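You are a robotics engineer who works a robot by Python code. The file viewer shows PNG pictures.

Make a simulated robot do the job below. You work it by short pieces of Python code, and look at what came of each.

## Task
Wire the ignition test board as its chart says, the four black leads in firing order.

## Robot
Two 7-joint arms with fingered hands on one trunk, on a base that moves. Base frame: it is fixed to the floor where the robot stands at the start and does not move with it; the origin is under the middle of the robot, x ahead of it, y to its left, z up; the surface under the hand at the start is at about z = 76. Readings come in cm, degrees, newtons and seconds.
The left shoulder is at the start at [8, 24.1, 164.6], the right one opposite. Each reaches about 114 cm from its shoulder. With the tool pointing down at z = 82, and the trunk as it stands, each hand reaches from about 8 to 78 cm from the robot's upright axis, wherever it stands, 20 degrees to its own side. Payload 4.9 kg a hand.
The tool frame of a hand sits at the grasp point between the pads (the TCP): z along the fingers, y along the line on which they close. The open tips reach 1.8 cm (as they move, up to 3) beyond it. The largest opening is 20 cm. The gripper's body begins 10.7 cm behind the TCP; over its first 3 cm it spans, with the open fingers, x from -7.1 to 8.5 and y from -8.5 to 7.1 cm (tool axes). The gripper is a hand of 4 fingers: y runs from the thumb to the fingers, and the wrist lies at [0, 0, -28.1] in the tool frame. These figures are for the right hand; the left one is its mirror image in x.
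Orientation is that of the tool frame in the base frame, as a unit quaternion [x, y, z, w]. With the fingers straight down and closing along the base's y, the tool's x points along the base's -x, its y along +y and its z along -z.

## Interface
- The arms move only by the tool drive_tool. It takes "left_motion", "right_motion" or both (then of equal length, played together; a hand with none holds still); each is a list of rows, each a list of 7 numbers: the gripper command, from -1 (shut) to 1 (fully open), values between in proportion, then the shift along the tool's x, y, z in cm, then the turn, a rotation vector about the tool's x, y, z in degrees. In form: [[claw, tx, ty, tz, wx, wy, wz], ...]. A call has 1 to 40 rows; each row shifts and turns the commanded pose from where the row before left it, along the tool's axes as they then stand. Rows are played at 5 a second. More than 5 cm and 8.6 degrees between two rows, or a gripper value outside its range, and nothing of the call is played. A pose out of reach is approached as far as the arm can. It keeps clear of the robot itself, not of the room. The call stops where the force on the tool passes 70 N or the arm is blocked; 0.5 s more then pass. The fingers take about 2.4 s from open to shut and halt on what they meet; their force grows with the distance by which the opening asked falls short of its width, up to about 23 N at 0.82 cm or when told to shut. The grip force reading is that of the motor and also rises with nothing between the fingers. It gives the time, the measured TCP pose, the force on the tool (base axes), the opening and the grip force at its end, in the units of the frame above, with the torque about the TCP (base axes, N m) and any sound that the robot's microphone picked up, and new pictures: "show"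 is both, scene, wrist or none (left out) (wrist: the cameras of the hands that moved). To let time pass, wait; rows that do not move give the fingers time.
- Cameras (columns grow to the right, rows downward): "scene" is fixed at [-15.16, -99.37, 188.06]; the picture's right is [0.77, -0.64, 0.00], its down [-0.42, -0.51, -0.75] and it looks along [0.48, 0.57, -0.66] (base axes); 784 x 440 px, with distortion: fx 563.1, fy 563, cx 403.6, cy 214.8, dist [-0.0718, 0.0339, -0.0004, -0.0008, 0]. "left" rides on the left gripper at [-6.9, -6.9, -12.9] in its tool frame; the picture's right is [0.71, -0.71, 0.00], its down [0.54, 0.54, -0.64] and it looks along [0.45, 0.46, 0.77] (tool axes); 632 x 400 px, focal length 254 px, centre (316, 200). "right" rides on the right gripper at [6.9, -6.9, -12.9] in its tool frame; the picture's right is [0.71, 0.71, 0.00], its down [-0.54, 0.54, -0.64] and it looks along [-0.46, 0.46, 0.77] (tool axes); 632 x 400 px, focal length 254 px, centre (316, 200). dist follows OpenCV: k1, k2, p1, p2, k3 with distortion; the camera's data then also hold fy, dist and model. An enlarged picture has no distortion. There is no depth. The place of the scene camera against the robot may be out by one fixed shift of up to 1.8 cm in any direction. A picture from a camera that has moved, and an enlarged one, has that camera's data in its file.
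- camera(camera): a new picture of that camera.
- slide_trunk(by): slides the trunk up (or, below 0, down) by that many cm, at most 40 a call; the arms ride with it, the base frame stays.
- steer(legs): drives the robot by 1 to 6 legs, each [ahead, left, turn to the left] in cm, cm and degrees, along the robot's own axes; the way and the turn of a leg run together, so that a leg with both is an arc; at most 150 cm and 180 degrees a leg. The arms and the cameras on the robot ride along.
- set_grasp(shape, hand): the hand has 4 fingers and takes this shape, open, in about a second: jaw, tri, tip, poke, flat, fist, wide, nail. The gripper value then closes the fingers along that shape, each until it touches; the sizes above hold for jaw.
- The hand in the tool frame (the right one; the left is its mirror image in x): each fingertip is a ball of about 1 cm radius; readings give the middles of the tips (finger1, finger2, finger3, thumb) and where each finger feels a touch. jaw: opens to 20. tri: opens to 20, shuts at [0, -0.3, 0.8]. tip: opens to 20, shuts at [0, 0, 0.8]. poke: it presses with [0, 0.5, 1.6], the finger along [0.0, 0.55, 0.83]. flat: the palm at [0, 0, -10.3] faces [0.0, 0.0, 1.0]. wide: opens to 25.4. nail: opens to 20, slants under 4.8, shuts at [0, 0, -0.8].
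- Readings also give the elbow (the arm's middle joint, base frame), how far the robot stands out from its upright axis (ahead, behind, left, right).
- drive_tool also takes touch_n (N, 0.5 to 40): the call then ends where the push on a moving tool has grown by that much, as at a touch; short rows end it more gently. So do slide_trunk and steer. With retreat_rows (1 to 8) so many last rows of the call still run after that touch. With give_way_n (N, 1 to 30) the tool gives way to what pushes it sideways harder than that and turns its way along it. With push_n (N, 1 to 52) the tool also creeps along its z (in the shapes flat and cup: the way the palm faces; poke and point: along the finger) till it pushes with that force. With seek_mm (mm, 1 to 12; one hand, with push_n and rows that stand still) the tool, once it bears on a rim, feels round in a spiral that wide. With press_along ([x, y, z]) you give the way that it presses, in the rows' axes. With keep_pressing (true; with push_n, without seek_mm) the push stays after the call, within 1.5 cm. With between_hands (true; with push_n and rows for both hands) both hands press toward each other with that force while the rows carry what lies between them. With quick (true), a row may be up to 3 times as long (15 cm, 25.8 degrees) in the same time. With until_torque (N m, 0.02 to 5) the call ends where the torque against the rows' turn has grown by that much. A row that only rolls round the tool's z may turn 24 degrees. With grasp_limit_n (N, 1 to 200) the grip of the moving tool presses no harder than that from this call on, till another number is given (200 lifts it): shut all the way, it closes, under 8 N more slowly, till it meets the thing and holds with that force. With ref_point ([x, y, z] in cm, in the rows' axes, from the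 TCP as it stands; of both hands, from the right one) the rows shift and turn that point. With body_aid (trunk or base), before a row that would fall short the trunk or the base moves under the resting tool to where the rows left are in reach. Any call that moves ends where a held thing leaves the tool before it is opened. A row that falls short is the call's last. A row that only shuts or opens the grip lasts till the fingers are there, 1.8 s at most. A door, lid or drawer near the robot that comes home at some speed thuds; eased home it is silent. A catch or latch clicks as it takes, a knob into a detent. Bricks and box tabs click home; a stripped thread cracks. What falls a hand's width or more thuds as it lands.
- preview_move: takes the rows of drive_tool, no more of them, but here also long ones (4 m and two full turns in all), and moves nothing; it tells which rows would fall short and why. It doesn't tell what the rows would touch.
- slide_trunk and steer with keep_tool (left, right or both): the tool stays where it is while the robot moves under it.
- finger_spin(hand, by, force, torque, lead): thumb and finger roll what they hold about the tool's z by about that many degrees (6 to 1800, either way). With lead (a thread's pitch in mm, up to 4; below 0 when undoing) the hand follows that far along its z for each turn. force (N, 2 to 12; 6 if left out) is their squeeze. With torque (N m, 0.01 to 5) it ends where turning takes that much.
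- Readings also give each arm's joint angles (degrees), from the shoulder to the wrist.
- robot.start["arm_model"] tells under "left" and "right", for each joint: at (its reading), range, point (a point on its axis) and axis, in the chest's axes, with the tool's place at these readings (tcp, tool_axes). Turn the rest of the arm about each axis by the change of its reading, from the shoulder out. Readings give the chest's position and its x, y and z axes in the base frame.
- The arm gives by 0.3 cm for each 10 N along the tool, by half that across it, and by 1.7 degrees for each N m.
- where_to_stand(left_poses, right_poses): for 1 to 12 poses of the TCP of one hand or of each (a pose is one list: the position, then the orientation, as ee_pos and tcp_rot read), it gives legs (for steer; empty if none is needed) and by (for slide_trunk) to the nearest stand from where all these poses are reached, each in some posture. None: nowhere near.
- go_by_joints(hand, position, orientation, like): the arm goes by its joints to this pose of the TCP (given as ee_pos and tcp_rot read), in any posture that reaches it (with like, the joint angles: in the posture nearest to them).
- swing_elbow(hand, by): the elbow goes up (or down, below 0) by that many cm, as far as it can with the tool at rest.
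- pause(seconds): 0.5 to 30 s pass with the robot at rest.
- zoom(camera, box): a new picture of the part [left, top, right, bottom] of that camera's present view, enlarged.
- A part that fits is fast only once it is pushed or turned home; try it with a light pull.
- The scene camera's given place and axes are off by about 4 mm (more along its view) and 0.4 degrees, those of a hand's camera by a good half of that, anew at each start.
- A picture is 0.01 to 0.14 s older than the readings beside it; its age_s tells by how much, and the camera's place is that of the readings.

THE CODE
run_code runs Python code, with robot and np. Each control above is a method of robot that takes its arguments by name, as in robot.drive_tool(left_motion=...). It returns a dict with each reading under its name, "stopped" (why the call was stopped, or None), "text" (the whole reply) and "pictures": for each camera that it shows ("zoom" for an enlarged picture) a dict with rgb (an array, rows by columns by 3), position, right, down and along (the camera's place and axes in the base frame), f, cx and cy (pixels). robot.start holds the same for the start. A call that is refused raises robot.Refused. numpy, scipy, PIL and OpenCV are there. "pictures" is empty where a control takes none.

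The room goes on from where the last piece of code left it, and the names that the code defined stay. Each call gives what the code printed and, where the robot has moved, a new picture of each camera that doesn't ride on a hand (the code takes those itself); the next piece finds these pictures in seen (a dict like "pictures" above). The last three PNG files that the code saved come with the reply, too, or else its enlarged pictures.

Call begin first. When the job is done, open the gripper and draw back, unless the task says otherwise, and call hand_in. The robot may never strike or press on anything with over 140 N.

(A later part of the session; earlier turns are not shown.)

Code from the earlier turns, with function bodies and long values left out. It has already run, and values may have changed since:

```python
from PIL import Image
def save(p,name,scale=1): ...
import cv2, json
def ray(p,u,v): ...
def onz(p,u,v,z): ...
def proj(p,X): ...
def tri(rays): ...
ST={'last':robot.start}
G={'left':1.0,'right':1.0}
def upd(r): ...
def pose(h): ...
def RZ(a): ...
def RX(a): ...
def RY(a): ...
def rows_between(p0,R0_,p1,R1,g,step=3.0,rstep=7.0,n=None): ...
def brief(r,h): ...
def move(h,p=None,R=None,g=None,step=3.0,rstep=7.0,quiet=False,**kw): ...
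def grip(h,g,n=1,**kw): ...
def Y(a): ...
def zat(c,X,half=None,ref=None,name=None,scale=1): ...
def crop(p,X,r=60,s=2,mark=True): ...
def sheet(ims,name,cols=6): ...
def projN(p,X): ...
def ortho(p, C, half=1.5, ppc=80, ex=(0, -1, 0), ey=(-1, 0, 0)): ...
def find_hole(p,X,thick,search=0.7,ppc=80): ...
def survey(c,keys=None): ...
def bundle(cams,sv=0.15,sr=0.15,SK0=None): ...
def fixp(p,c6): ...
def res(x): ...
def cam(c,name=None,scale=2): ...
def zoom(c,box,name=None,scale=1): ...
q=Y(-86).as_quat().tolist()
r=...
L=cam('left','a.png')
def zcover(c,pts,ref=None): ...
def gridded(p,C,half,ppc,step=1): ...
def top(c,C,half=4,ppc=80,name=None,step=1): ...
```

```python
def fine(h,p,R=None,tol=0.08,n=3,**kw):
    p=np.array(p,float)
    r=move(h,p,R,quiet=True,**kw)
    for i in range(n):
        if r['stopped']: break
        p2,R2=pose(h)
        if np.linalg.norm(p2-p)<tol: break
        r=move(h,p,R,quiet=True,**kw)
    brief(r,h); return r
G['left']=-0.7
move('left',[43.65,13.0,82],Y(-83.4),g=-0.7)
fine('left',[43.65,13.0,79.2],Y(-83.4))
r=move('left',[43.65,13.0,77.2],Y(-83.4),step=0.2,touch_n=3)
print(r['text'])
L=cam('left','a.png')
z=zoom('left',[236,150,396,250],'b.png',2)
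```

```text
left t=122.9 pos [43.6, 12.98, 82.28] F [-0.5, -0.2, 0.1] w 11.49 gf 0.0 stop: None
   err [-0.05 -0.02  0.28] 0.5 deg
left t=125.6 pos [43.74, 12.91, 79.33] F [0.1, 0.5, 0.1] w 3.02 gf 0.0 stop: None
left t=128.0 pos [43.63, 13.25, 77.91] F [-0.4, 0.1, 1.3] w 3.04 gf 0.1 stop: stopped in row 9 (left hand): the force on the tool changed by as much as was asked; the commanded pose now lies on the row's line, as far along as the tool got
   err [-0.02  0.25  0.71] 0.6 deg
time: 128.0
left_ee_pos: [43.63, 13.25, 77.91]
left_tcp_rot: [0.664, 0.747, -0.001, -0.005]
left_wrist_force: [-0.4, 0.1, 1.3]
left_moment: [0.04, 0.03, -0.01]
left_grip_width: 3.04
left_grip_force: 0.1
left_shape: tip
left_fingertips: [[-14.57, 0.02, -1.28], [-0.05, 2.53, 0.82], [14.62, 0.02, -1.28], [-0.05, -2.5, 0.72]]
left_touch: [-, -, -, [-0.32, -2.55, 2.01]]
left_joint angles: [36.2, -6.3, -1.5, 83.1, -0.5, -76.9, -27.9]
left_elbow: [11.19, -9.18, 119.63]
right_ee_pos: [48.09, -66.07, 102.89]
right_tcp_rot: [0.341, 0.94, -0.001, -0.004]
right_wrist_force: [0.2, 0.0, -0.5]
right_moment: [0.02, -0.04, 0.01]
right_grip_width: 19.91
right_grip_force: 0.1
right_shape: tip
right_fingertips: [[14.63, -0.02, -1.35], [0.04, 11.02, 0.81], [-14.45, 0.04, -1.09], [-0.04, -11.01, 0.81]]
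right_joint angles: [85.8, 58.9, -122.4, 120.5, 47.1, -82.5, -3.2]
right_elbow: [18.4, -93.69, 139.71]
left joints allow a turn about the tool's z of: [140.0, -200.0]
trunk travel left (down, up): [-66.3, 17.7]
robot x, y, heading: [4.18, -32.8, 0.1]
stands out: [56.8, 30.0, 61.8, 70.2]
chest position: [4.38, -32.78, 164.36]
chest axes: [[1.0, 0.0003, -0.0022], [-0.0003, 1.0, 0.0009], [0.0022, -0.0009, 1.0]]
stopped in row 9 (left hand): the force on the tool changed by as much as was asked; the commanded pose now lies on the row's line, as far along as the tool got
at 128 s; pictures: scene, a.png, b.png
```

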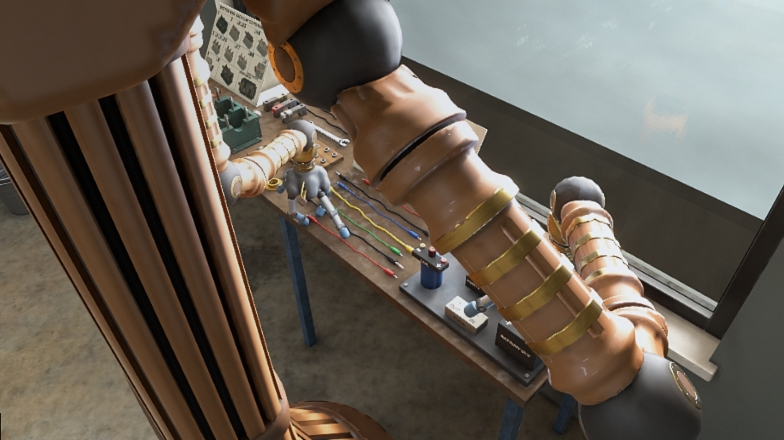

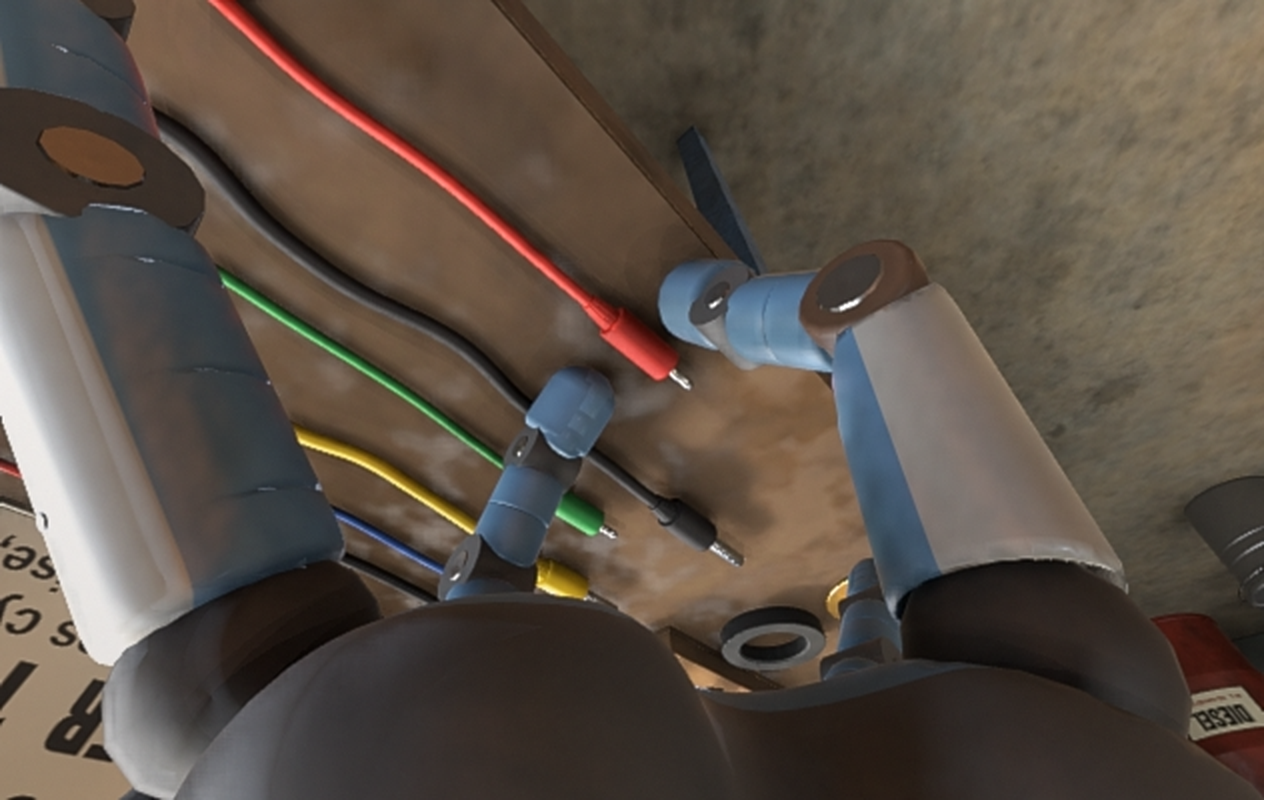

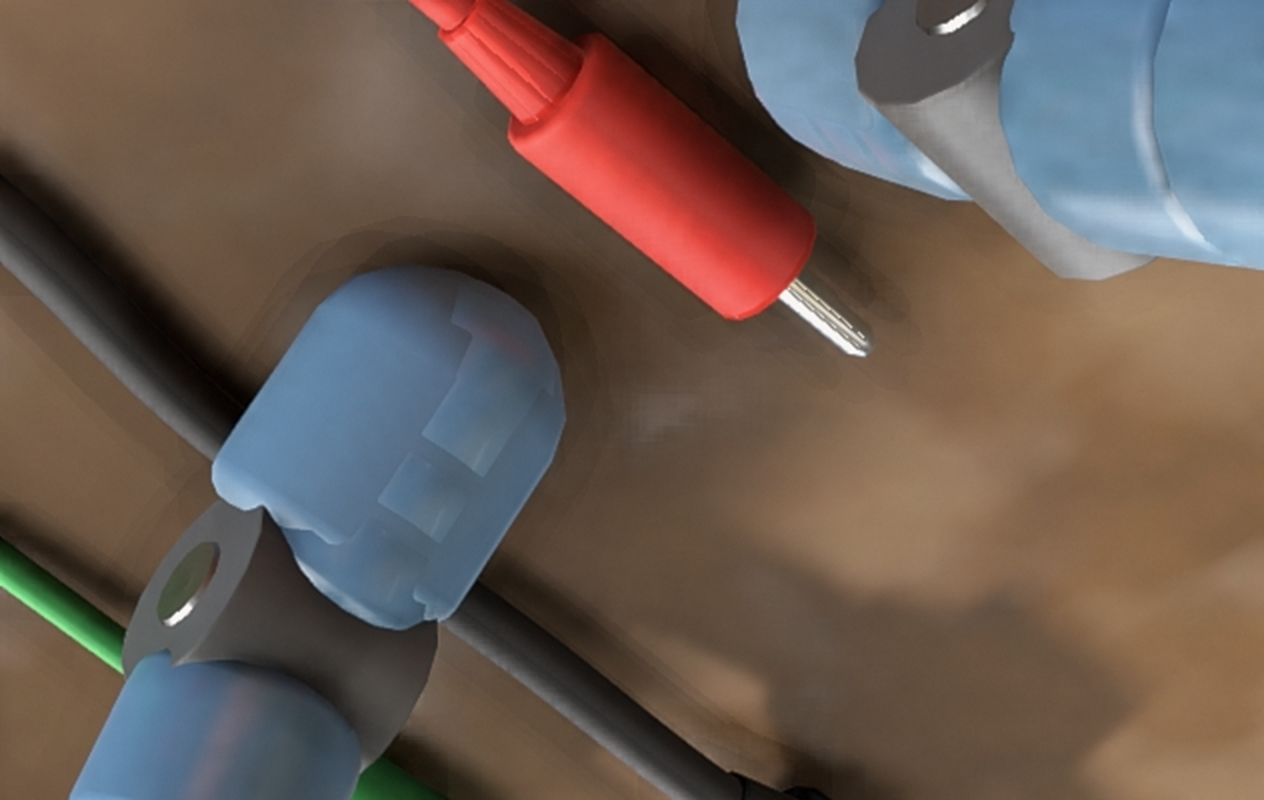

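```python
def rel(h,d,n=1,g=None,**kw):
    p,R=pose(h)
    if g is not None: G[h]=g
    row=[G[h]]+[float(v) for v in R.inv().apply(np.array(d,float)/n)]+[0,0,0]
    return upd(robot.drive_tool(**{h+'_motion':[row]*n},**kw))
def hand(r,h): print(h,'pos',r[h+'_ee_pos'],'F',r[h+'_wrist_force'],'w',r[h+'_grip_width'],'gf',r[h+'_grip_force'],'tips',r[h+'_fingertips'][1],r[h+'_fingertips'][3],'touch',r.get(h+'_touch'),r['stopped'] or '')
rel('left',[0.02,-0.15,0.06])
r=grip('left',-1,2,grasp_limit_n=8); hand(r,'left')
z=zoom('left',[236,120,396,220],'a.png',2)
r=rel('left',[0,-0.5,3],4); hand(r,'left')
r=rel('left',[0,-4,7],5); hand(r,'left')
z=zoom('left',[236,120,396,220],'b.png',2)
zoom('scene',[270,150,410,290],'c.png',1.5);
```

```text
left pos [43.68, 12.98, 78.02] F [-0.2, -0.7, 2.4] w 0.95 gf 0.0 tips [0.09, 1.48, 0.82] [0.05, -1.39, 0.76] touch [None, [-0.37, 1.39, 1.91], None, [-0.12, -0.92, 1.4]] 
left pos [43.59, 12.48, 80.91] F [0.2, 0.0, -0.3] w 0.7 gf 5.3 tips [-0.01, 1.27, 0.82] [-0.07, -1.23, 0.77] touch [None, [-0.05, 0.59, 1.16], None, [0.03, -0.54, 1.13]] 
left pos [43.57, 8.41, 87.92] F [0.5, -0.4, 0.5] w 0.71 gf 5.6 tips [-0.01, 1.27, 0.82] [-0.07, -1.23, 0.77] touch [None, [0.0, 0.58, 1.11], None, [-0.04, -0.55, 1.14]]
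at 133 s; pictures: scene, a.png, b.png, c.png
```

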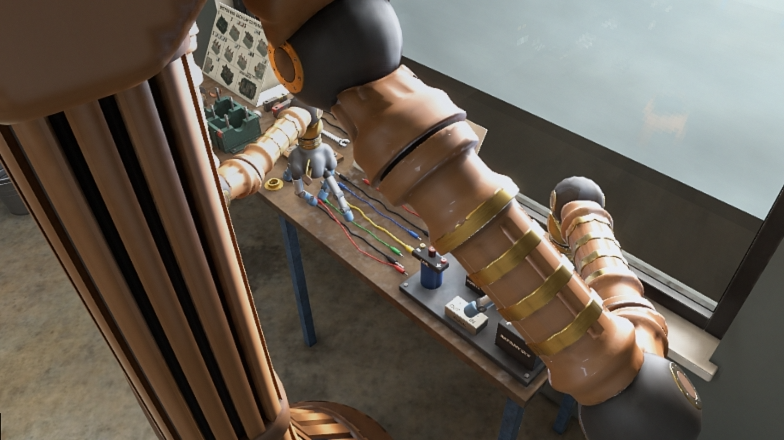

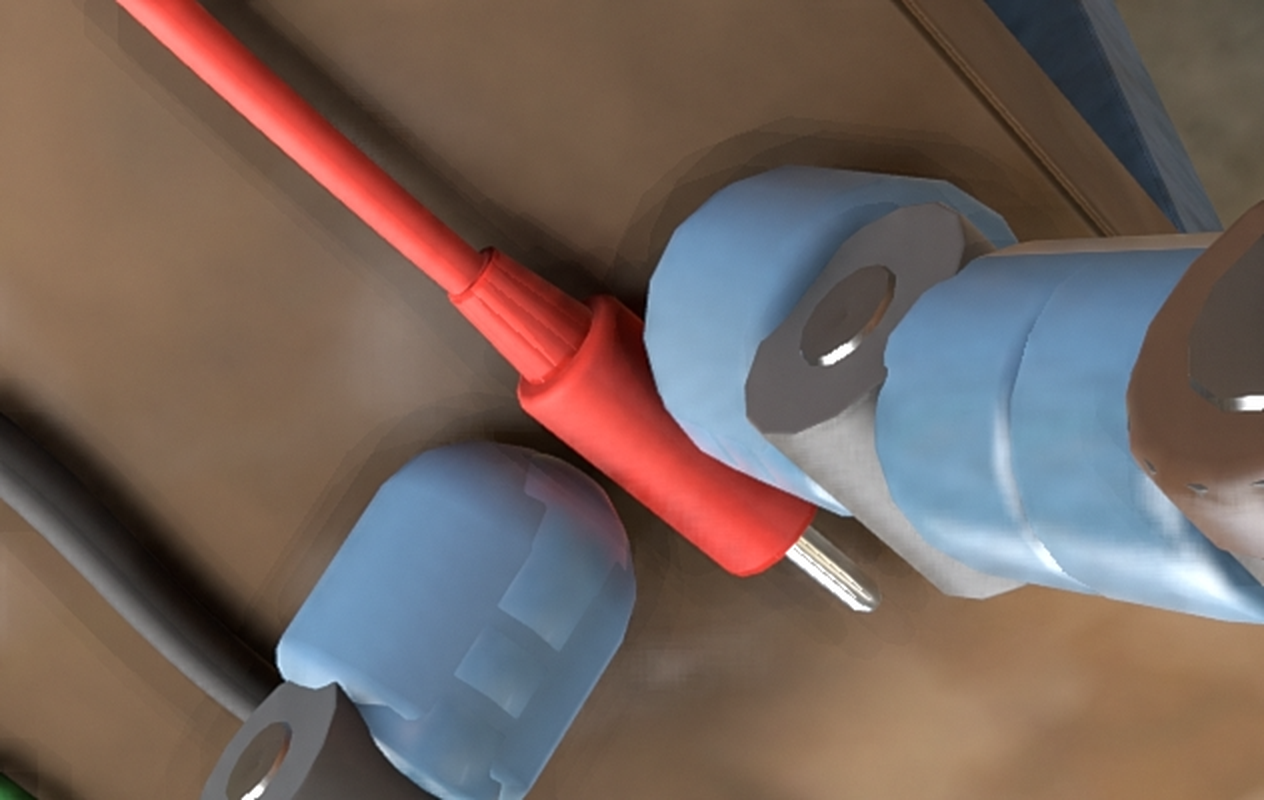

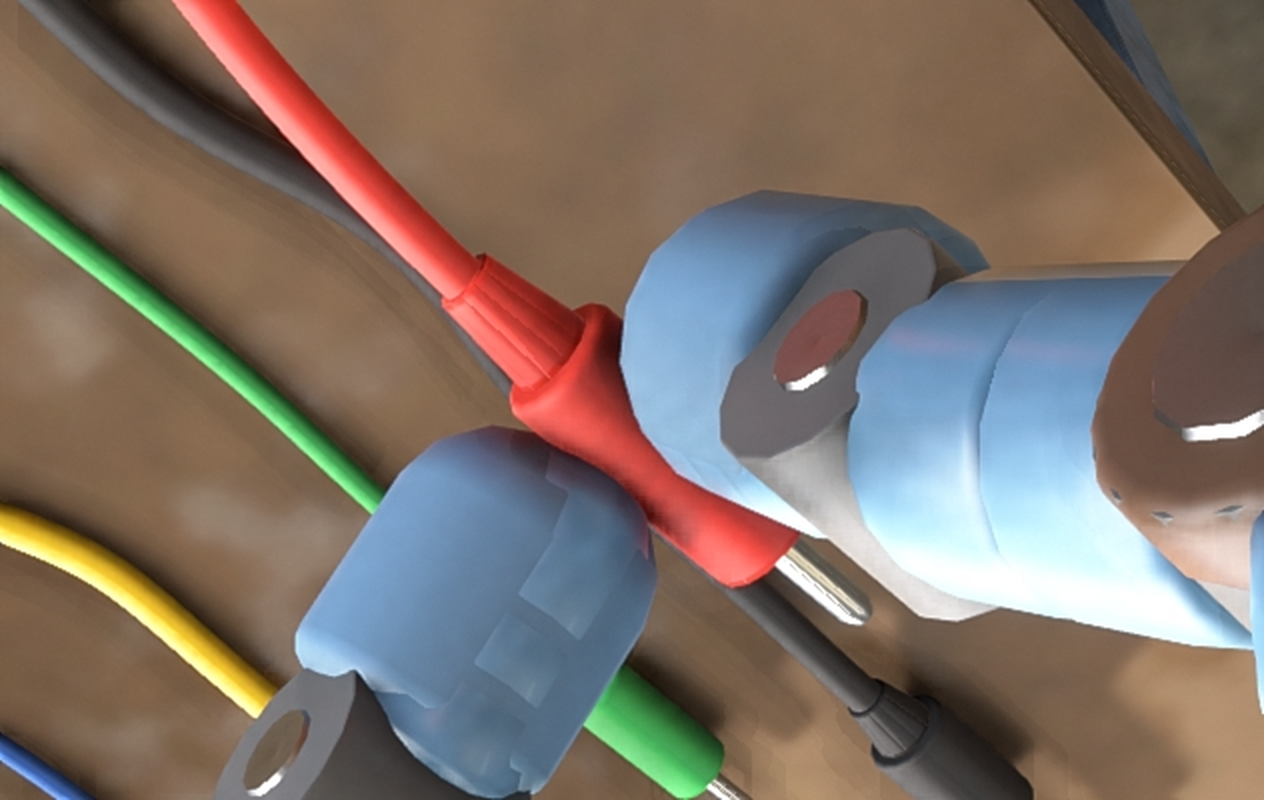

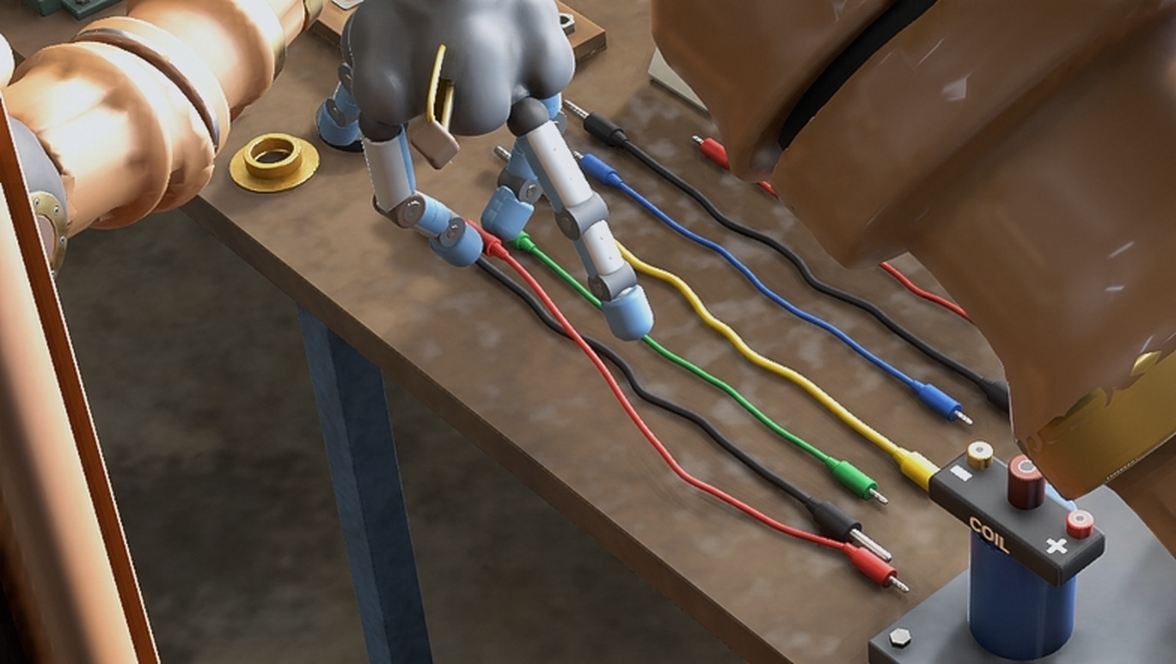

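```python
r=grip('left',-1,2,grasp_limit_n=14)
move('left',[44,4,97],step=1.5)
r=move('left',[44,-3,106],step=1.5)
zoom('scene',[250,110,450,300],'a.png',1.5);
r=move('left',[42,-5,113],step=1.0); hand(r,'left'); print(r['left_joint angles'],r['left_elbow'])
zoom('scene',[250,110,450,300],'b.png',1.5);
```

```text
left t=136.0 pos [44.19, 4.01, 97.18] F [-1.1, -0.6, -0.4] w 0.62 gf 4.4 stop: None
   err [0.19 0.01 0.18] 0.0 deg
left t=138.2 pos [44.0, -2.88, 105.93] F [0.3, -0.9, -0.5] w 0.62 gf 5.0 stop: None
   err [ 0.    0.12 -0.07] 0.0 deg
left t=141.1 pos [42.24, -4.73, 111.91] F [0.2, 0.2, -0.2] w 0.0 gf 9.2 stop: stopped in row 8 (left hand): the held thing left the tool; the commanded pose is now the measured one
   err [ 0.24  0.27 -1.09] 0.0 deg
left pos [42.24, -4.73, 111.91] F [0.2, 0.2, -0.2] w 0.0 gf 9.2 tips [0.04, 0.98, 0.93] [0.01, -0.83, 0.87] touch None stopped in row 8 (left hand): the held thing left the tool; the commanded pose is now the measured one
[84.7, -32.5, -57.5, 137.5, -30.4, -115.3, -39.1] [13.28, -30.65, 125.63]
at 141 s; pictures: scene, a.png, b.png
```

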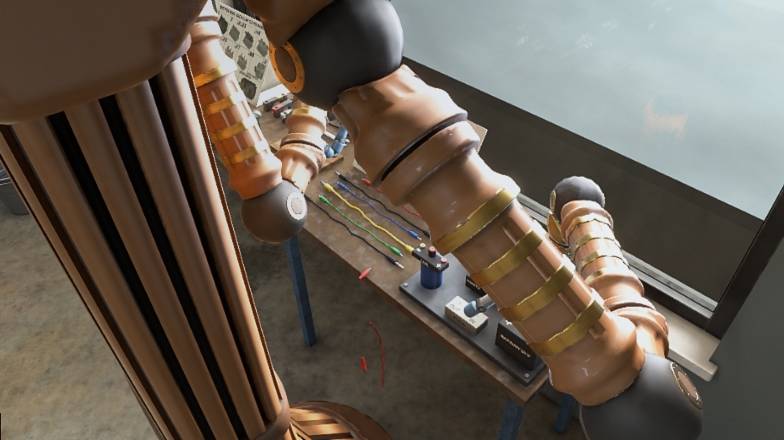

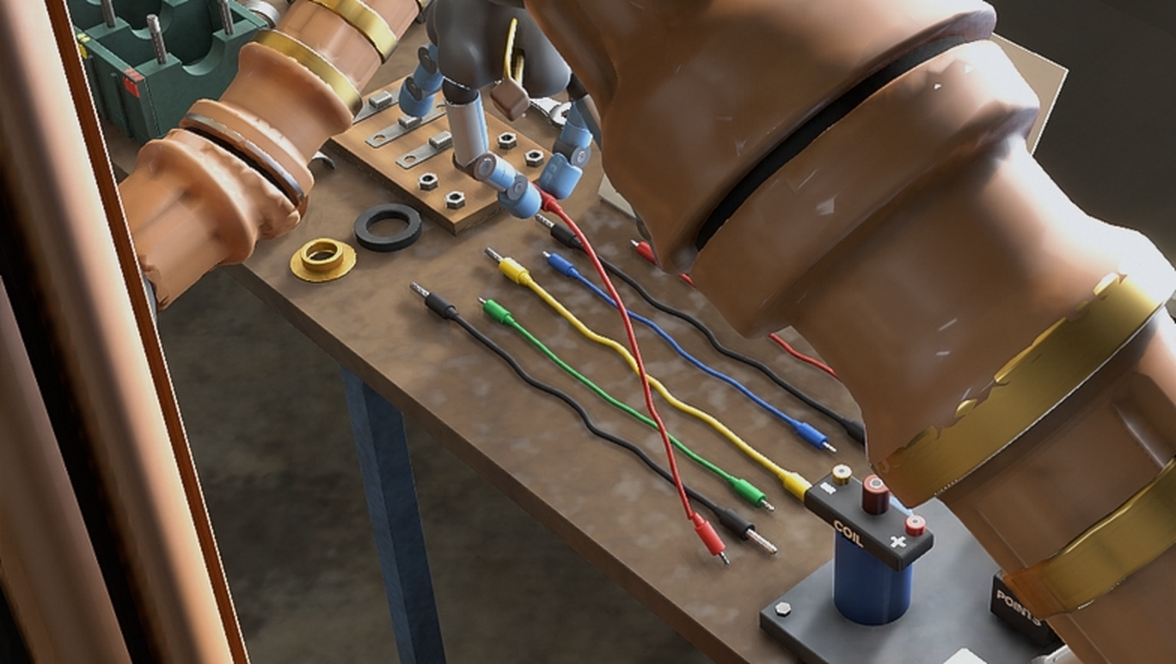

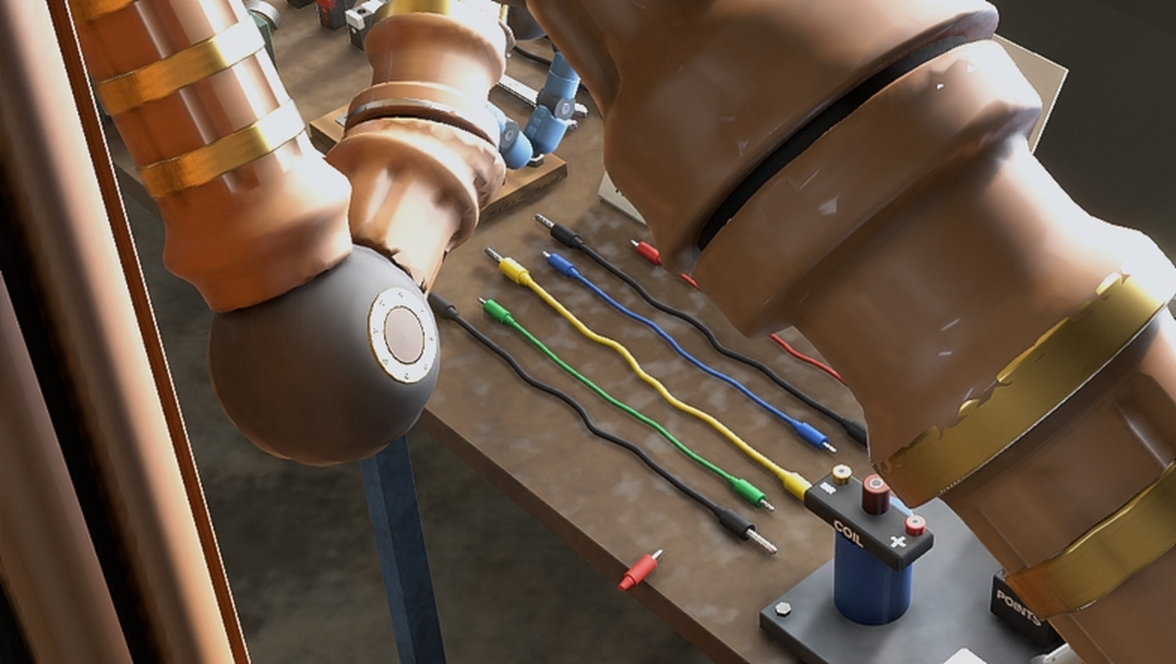

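```python
print(r['text'])
r=upd(robot.pause(seconds=2)); print([l for l in r['text'].split('\n') if 'sound' in l or 'hear' in l])
zoom('scene',[300,240,460,420],'a.png',1.6);
zoom('scene',[300,310,440,400],'b.png',1.6);
cam('left','c.png');
```

```text
time: 141.1
left_ee_pos: [42.24, -4.73, 111.91]
left_tcp_rot: [0.665, 0.747, 0.0, -0.003]
left_wrist_force: [0.2, 0.2, -0.2]
left_moment: [0.01, -0.02, -0.01]
left_grip_width: 0.0
left_grip_force: 9.2
left_shape: tip
left_fingertips: [[-14.5, 0.04, -1.3], [0.04, 0.98, 0.93], [14.61, -0.02, -1.32], [0.01, -0.83, 0.87]]
left_joint angles: [84.7, -32.5, -57.5, 137.5, -30.4, -115.3, -39.1]
left_elbow: [13.28, -30.65, 125.63]
right_ee_pos: [48.07, -66.05, 103.0]
right_tcp_rot: [0.341, 0.94, -0.001, -0.004]
right_wrist_force: [-0.2, -0.2, -0.4]
right_moment: [-0.02, -0.02, 0.04]
right_grip_width: 19.91
right_grip_force: 0.1
right_shape: tip
right_fingertips: [[14.63, -0.02, -1.35], [0.04, 11.02, 0.81], [-14.45, 0.04, -1.09], [-0.04, -11.01, 0.81]]
right_joint angles: [85.7, 58.8, -122.5, 120.5, 47.0, -82.5, -3.0]
right_elbow: [18.41, -93.68, 139.45]
left joints allow a turn about the tool's z of: [130.0, -230.0]
trunk travel left (down, up): [-66.3, 17.7]
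robot x, y, heading: [4.18, -32.8, 0.1]
stands out: [56.8, 30.0, 43.9, 70.2]
chest position: [4.27, -32.91, 164.54]
chest axes: [[1.0, 0.0003, -0.0022], [-0.0003, 1.0, 0.0015], [0.0022, -0.0015, 1.0]]
heard: thud
stopped in row 8 (left hand): the held thing left the tool; the commanded pose is now the measured one
['heard: thud']
at 145 s; pictures: scene, a.png, b.png, c.png
```

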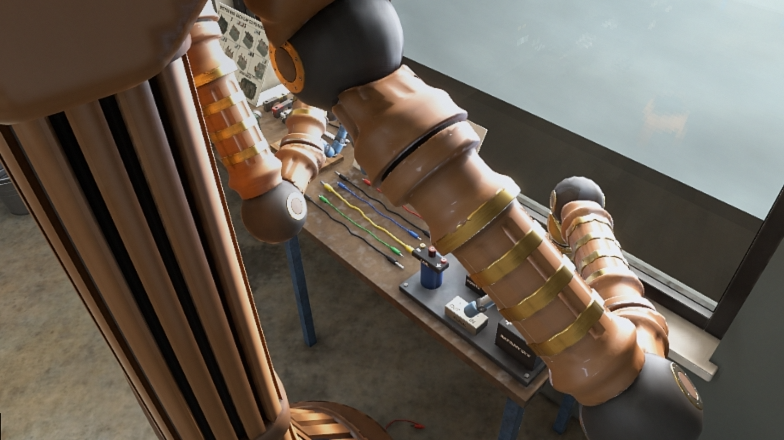

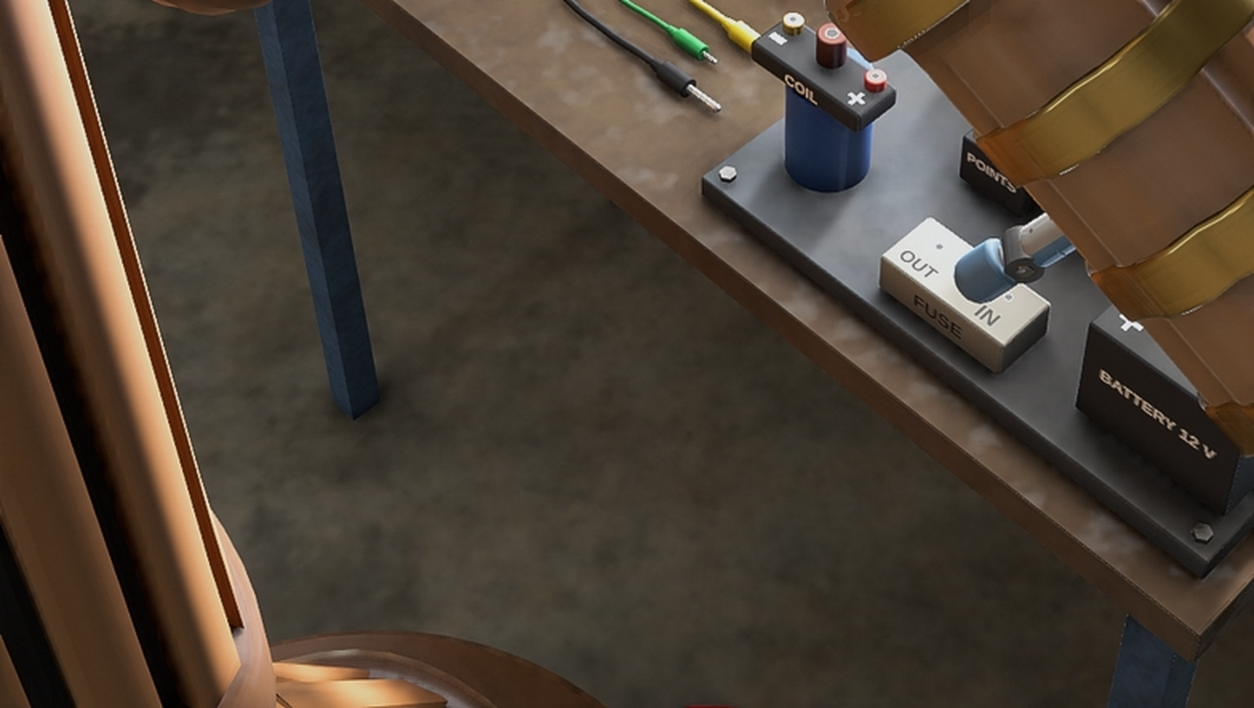

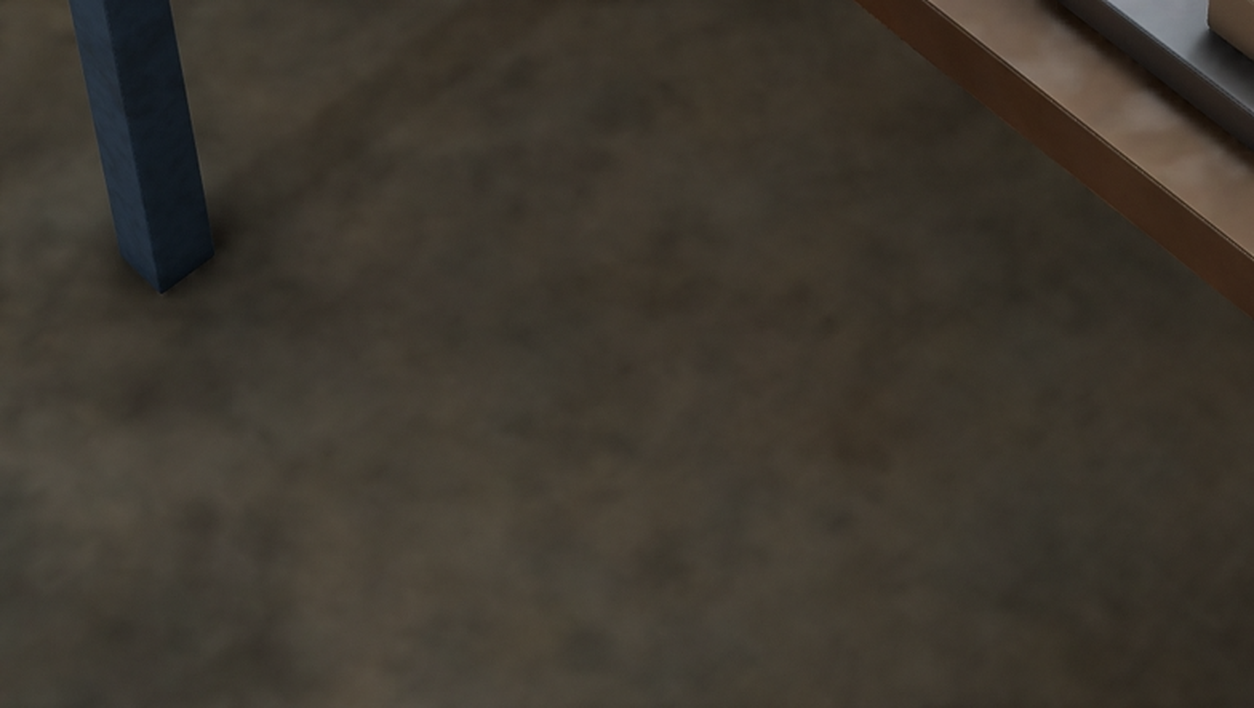

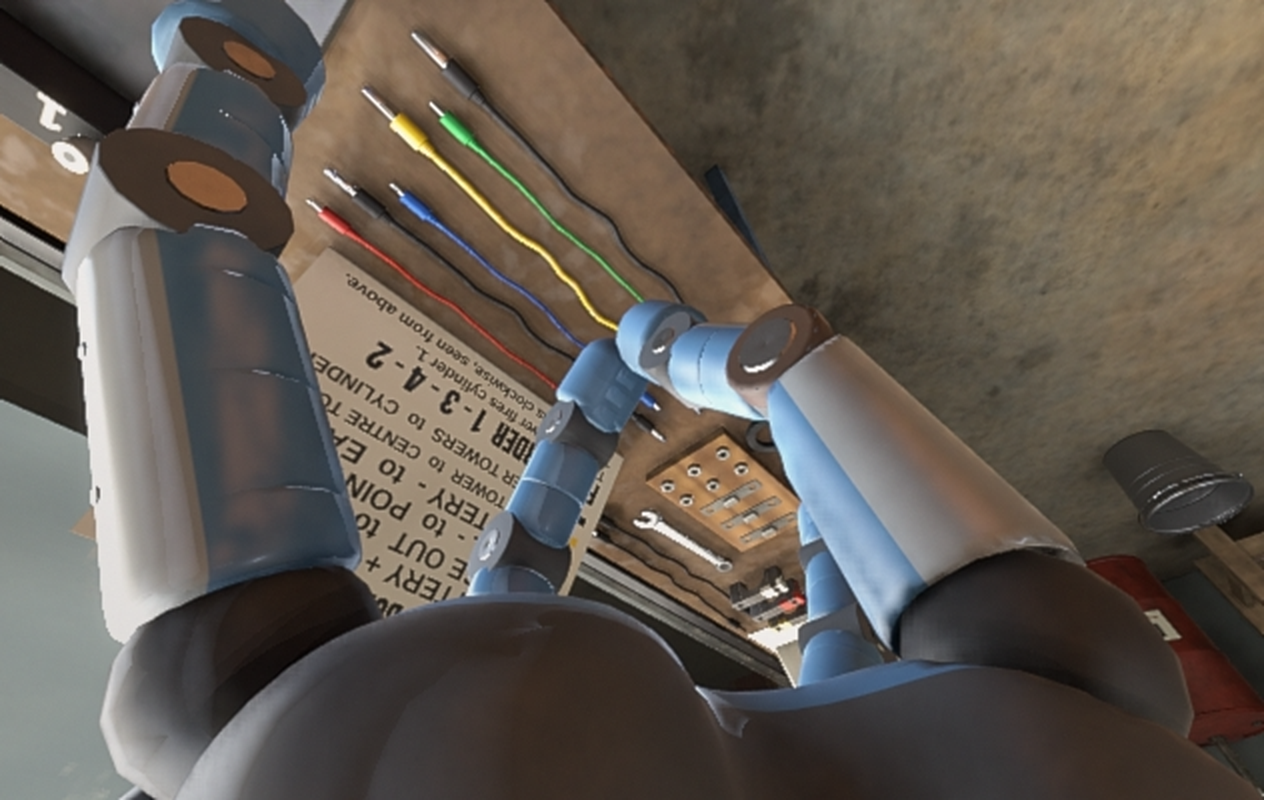

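```python
z=zoom('scene',[335,366,467,440],'a.png',1.6)
print(onz(z,400,350,0.6))
print(ST['last']['robot x, y, heading'])
S=cam('scene')
for n,(u,v) in dict(leg1=(310,346),plug=(419,426)).items(): print(n,onz(S,u,v,0))
```

```text
[ 47.67 -22.99   0.6 ]
[4.18, -32.8, 0.1]
leg1 [41.32 27.13  0.  ]
plug [ 52.05 -26.93   0.  ]
at 145 s; pictures: a.png
```

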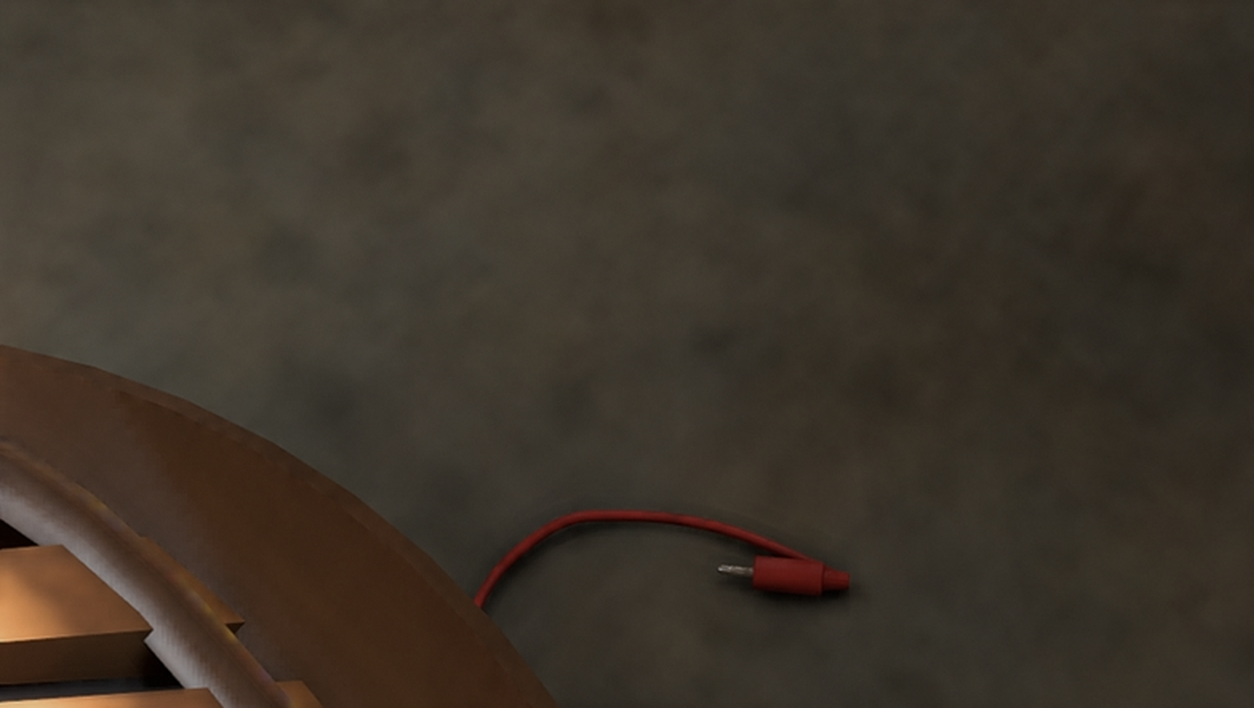

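```python
G['left']=-0.6
grip('left',-0.6,1)
r=move('left',[44,0,100],Y(-86)); print(r['left_joint angles'],r['left_elbow'])
r=upd(robot.steer(legs=[[-34,0,0]])); print(r['robot x, y, heading'],r['stopped'])
z=zoom('scene',[320,366,452,440],'a.png',1.6)
```

```text
left t=147.3 pos [44.18, -0.02, 100.14] F [0.3, 0.5, -0.1] w 3.9 gf 0.1 stop: None
   err [ 0.18 -0.02  0.14] 0.2 deg
[87.9, -30.0, -49.8, 121.9, -22.6, -100.6, -42.6] [14.65, -28.92, 124.38]
[-15.91, -32.06, 0.1] stopped in leg 1: the robot was blocked (the scanner: something stands in the base's way); the commanded pose is now the measured one
at 153 s; pictures: scene, a.png
```

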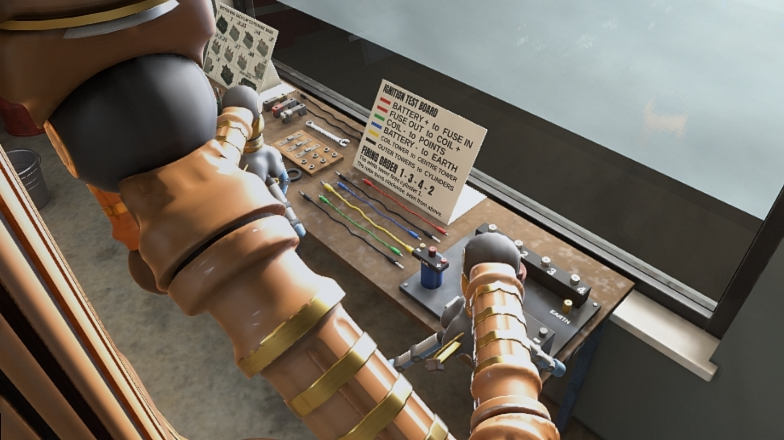

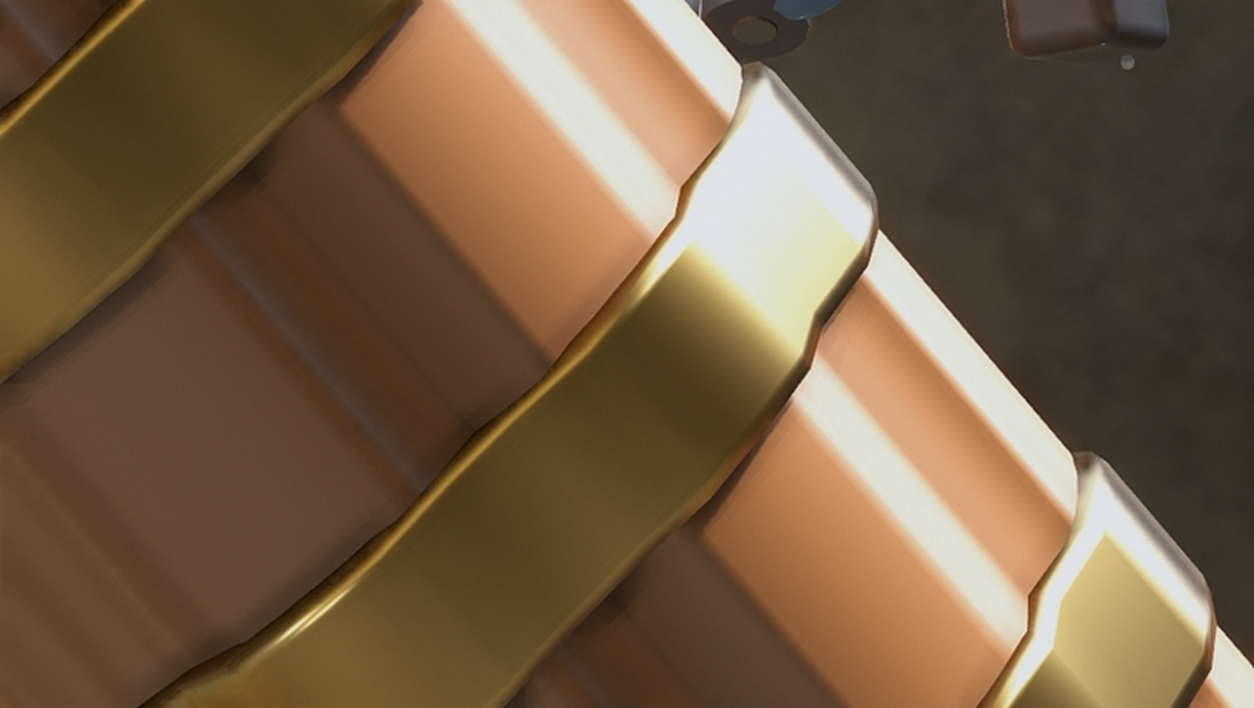

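```python
print(r['text'])
zoom('scene',[310,70,580,230],'a.png',1.5)
Rr=cam('right','b.png'); L=cam('left','c.png')
print(proj(Rr,[52,-27,0])*2,proj(L,[52,-27,0])*2)
```

```text
time: 153.3
left_ee_pos: [24.43, 0.02, 100.07]
left_tcp_rot: [0.682, 0.731, 0.0, 0.0]
left_wrist_force: [-0.4, 0.9, -0.4]
left_moment: [-0.02, -0.03, 0.0]
left_grip_width: 3.9
left_grip_force: 0.0
left_shape: tip
left_fingertips: [[-14.61, 0.03, -1.25], [-0.02, 2.92, 0.86], [14.64, 0.0, -1.27], [-0.02, -2.94, 0.79]]
left_joint angles: [87.8, -30.1, -49.6, 121.9, -22.6, -100.4, -42.7]
left_elbow: [-5.65, -28.96, 124.34]
right_ee_pos: [28.37, -66.15, 102.94]
right_tcp_rot: [0.341, 0.94, -0.001, -0.004]
right_wrist_force: [0.1, 0.3, 0.6]
right_moment: [0.0, -0.02, -0.01]
right_grip_width: 19.91
right_grip_force: 0.0
right_shape: tip
right_fingertips: [[14.63, -0.02, -1.35], [0.04, 11.02, 0.81], [-14.45, 0.04, -1.09], [-0.04, -11.01, 0.81]]
right_joint angles: [85.8, 58.9, -122.5, 120.5, 47.0, -82.5, -3.1]
right_elbow: [-1.54, -93.42, 139.56]
trunk travel left (down, up): [-66.3, 17.7]
robot x, y, heading: [-15.91, -32.06, 0.1]
stands out: [56.8, 30.0, 48.6, 70.3]
chest position: [-15.3, -32.99, 164.47]
chest axes: [[1.0, 0.0004, -0.0023], [-0.0004, 1.0, 0.0017], [0.0023, -0.0017, 1.0]]
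stops so far: 1
stopped in leg 1: the robot was blocked (the scanner: something stands in the base's way); the commanded pose is now the measured one
[797.82 191.2 ] [420.52  28.15]
at 153 s; pictures: a.png, b.png, c.png
```

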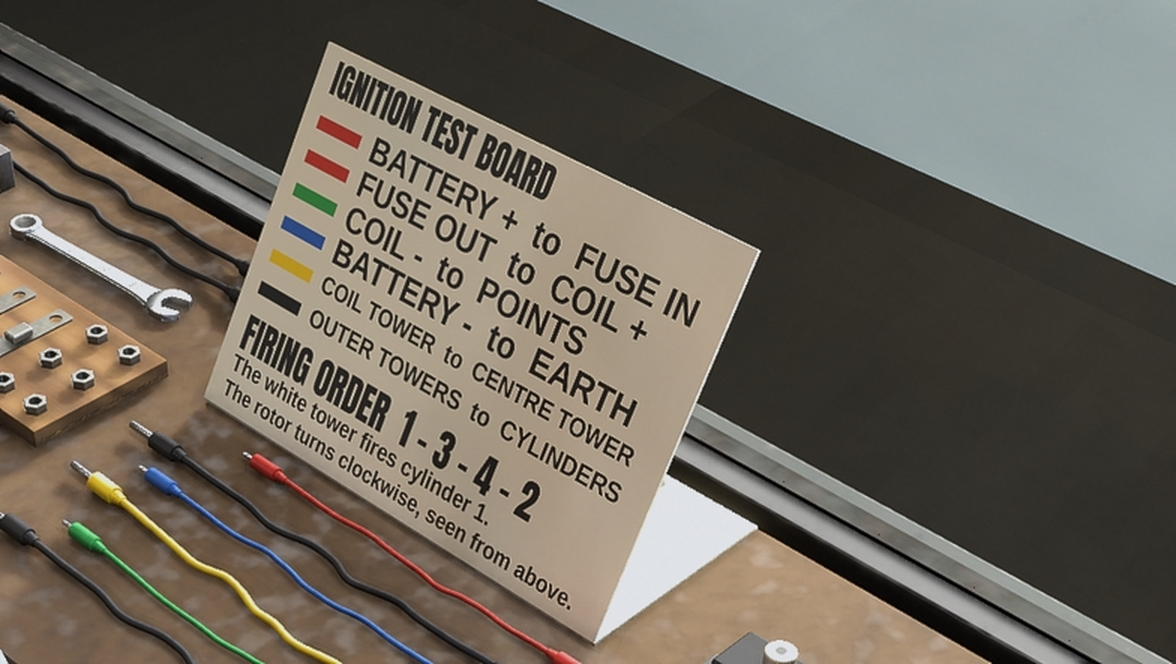

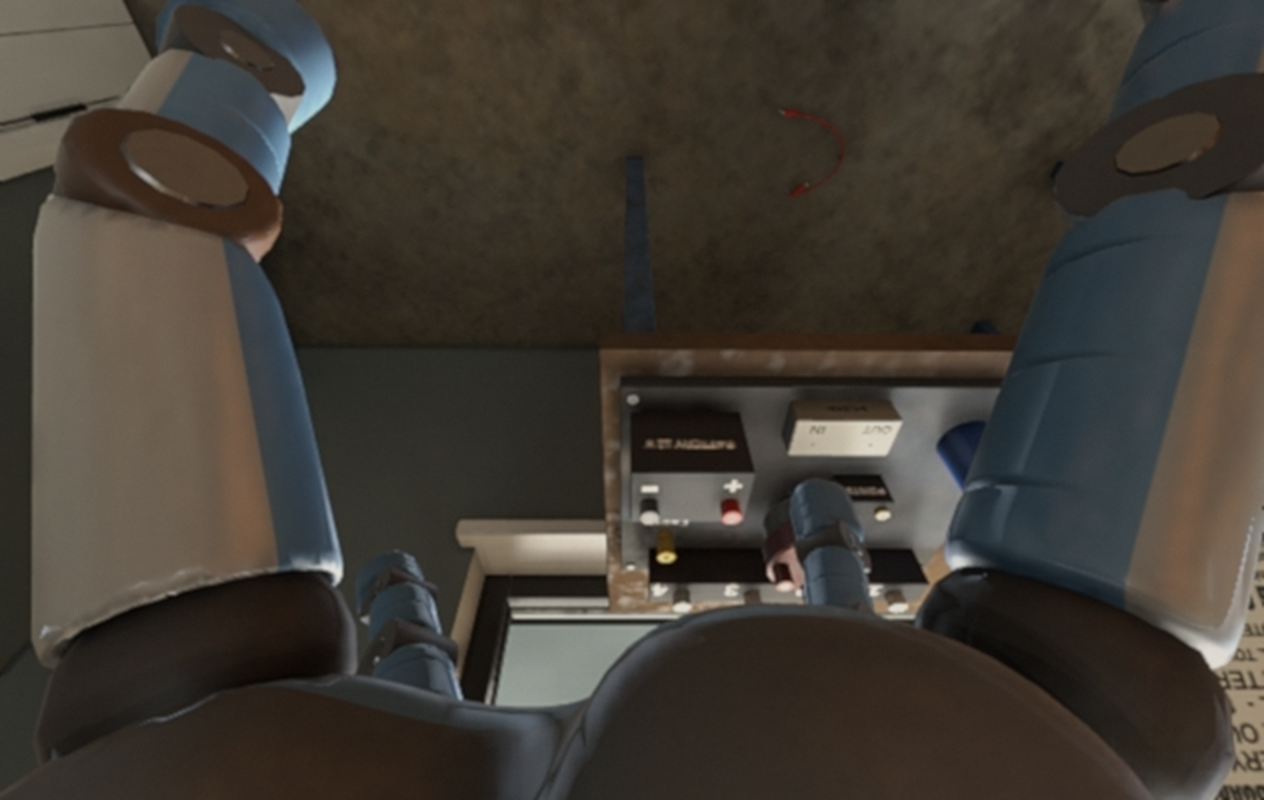

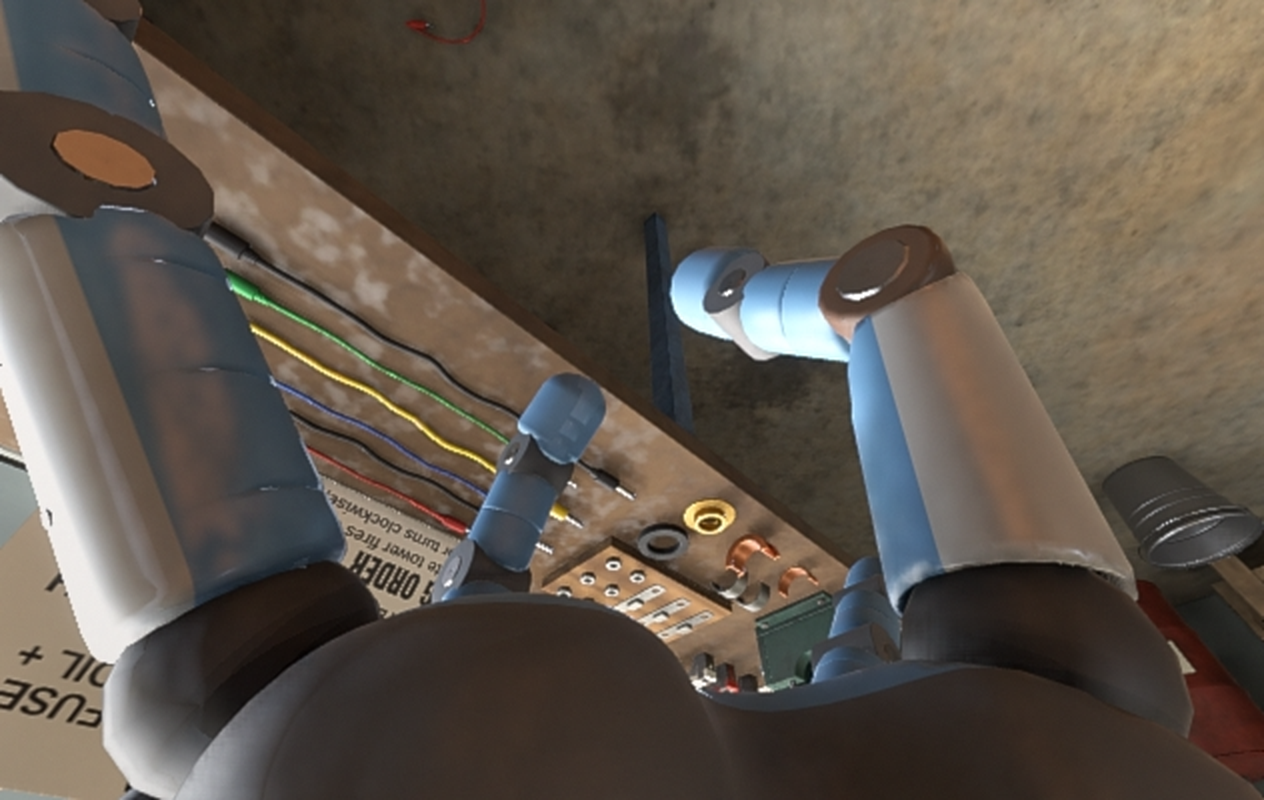

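```python
top('right',[42,-25,0.6],(14,16),28,'a.png',2);
```

```text
at 153 s; pictures: a.png
```

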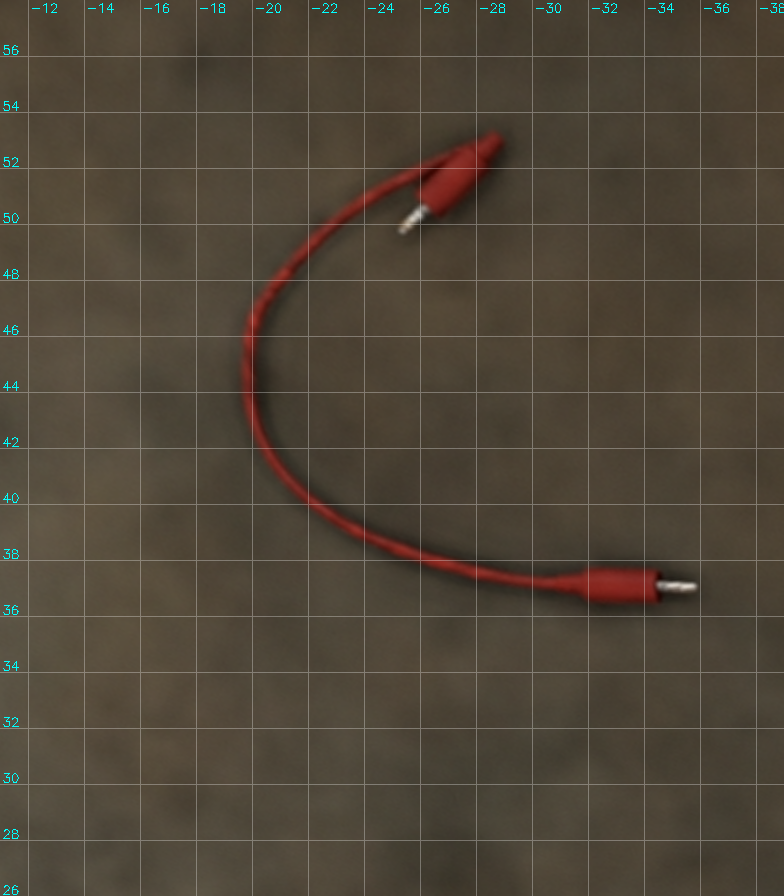

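```python
def info(h):
    r=ST['last']; print(h,r[h+'_ee_pos'],r[h+'_joint angles'],'elbow',r[h+'_elbow'])
move('left',[26,0,90],Y(-86),quiet=True)
r=upd(robot.swing_elbow(hand='left',by=-15)); info('left')
try:
    r=upd(robot.go_by_joints(hand='left',position=[26,0,90],orientation=Y(-90).as_quat().tolist(),like=[60,25,-70,95,25,-90,-10])); info('left')
except robot.Refused as e: print(e)
upd(robot.set_grasp(shape='jaw',hand='right')); grip('right',-0.6,1)
move('right',[24,-66,92],Y(-60)); info('right')
print(ST['last']['stands out'])
```

```text
left [26.02, 0.13, 89.77] [31.0, -14.5, -12.6, 106.7, -3.0, -92.3, -15.0] elbow [-13.52, -13.17, 120.21]
left [26.03, -0.14, 89.89] [53.5, -16.7, -29.2, 106.8, -8.0, -92.3, -25.5] elbow [-11.73, -17.37, 120.44]
right t=164.9 pos [24.0, -65.93, 92.09] F [-0.3, -0.3, -0.5] w 4.0 gf 0.0 stop: None
   err [0.   0.07 0.09] 0.4 deg
right [24.0, -65.93, 92.09] [94.0, 51.2, -133.4, 112.0, 35.7, -74.5, 11.7] elbow [-7.06, -89.9, 134.33]
[49.9, 30.0, 48.6, 66.8]
at 165 s; pictures: scene
```

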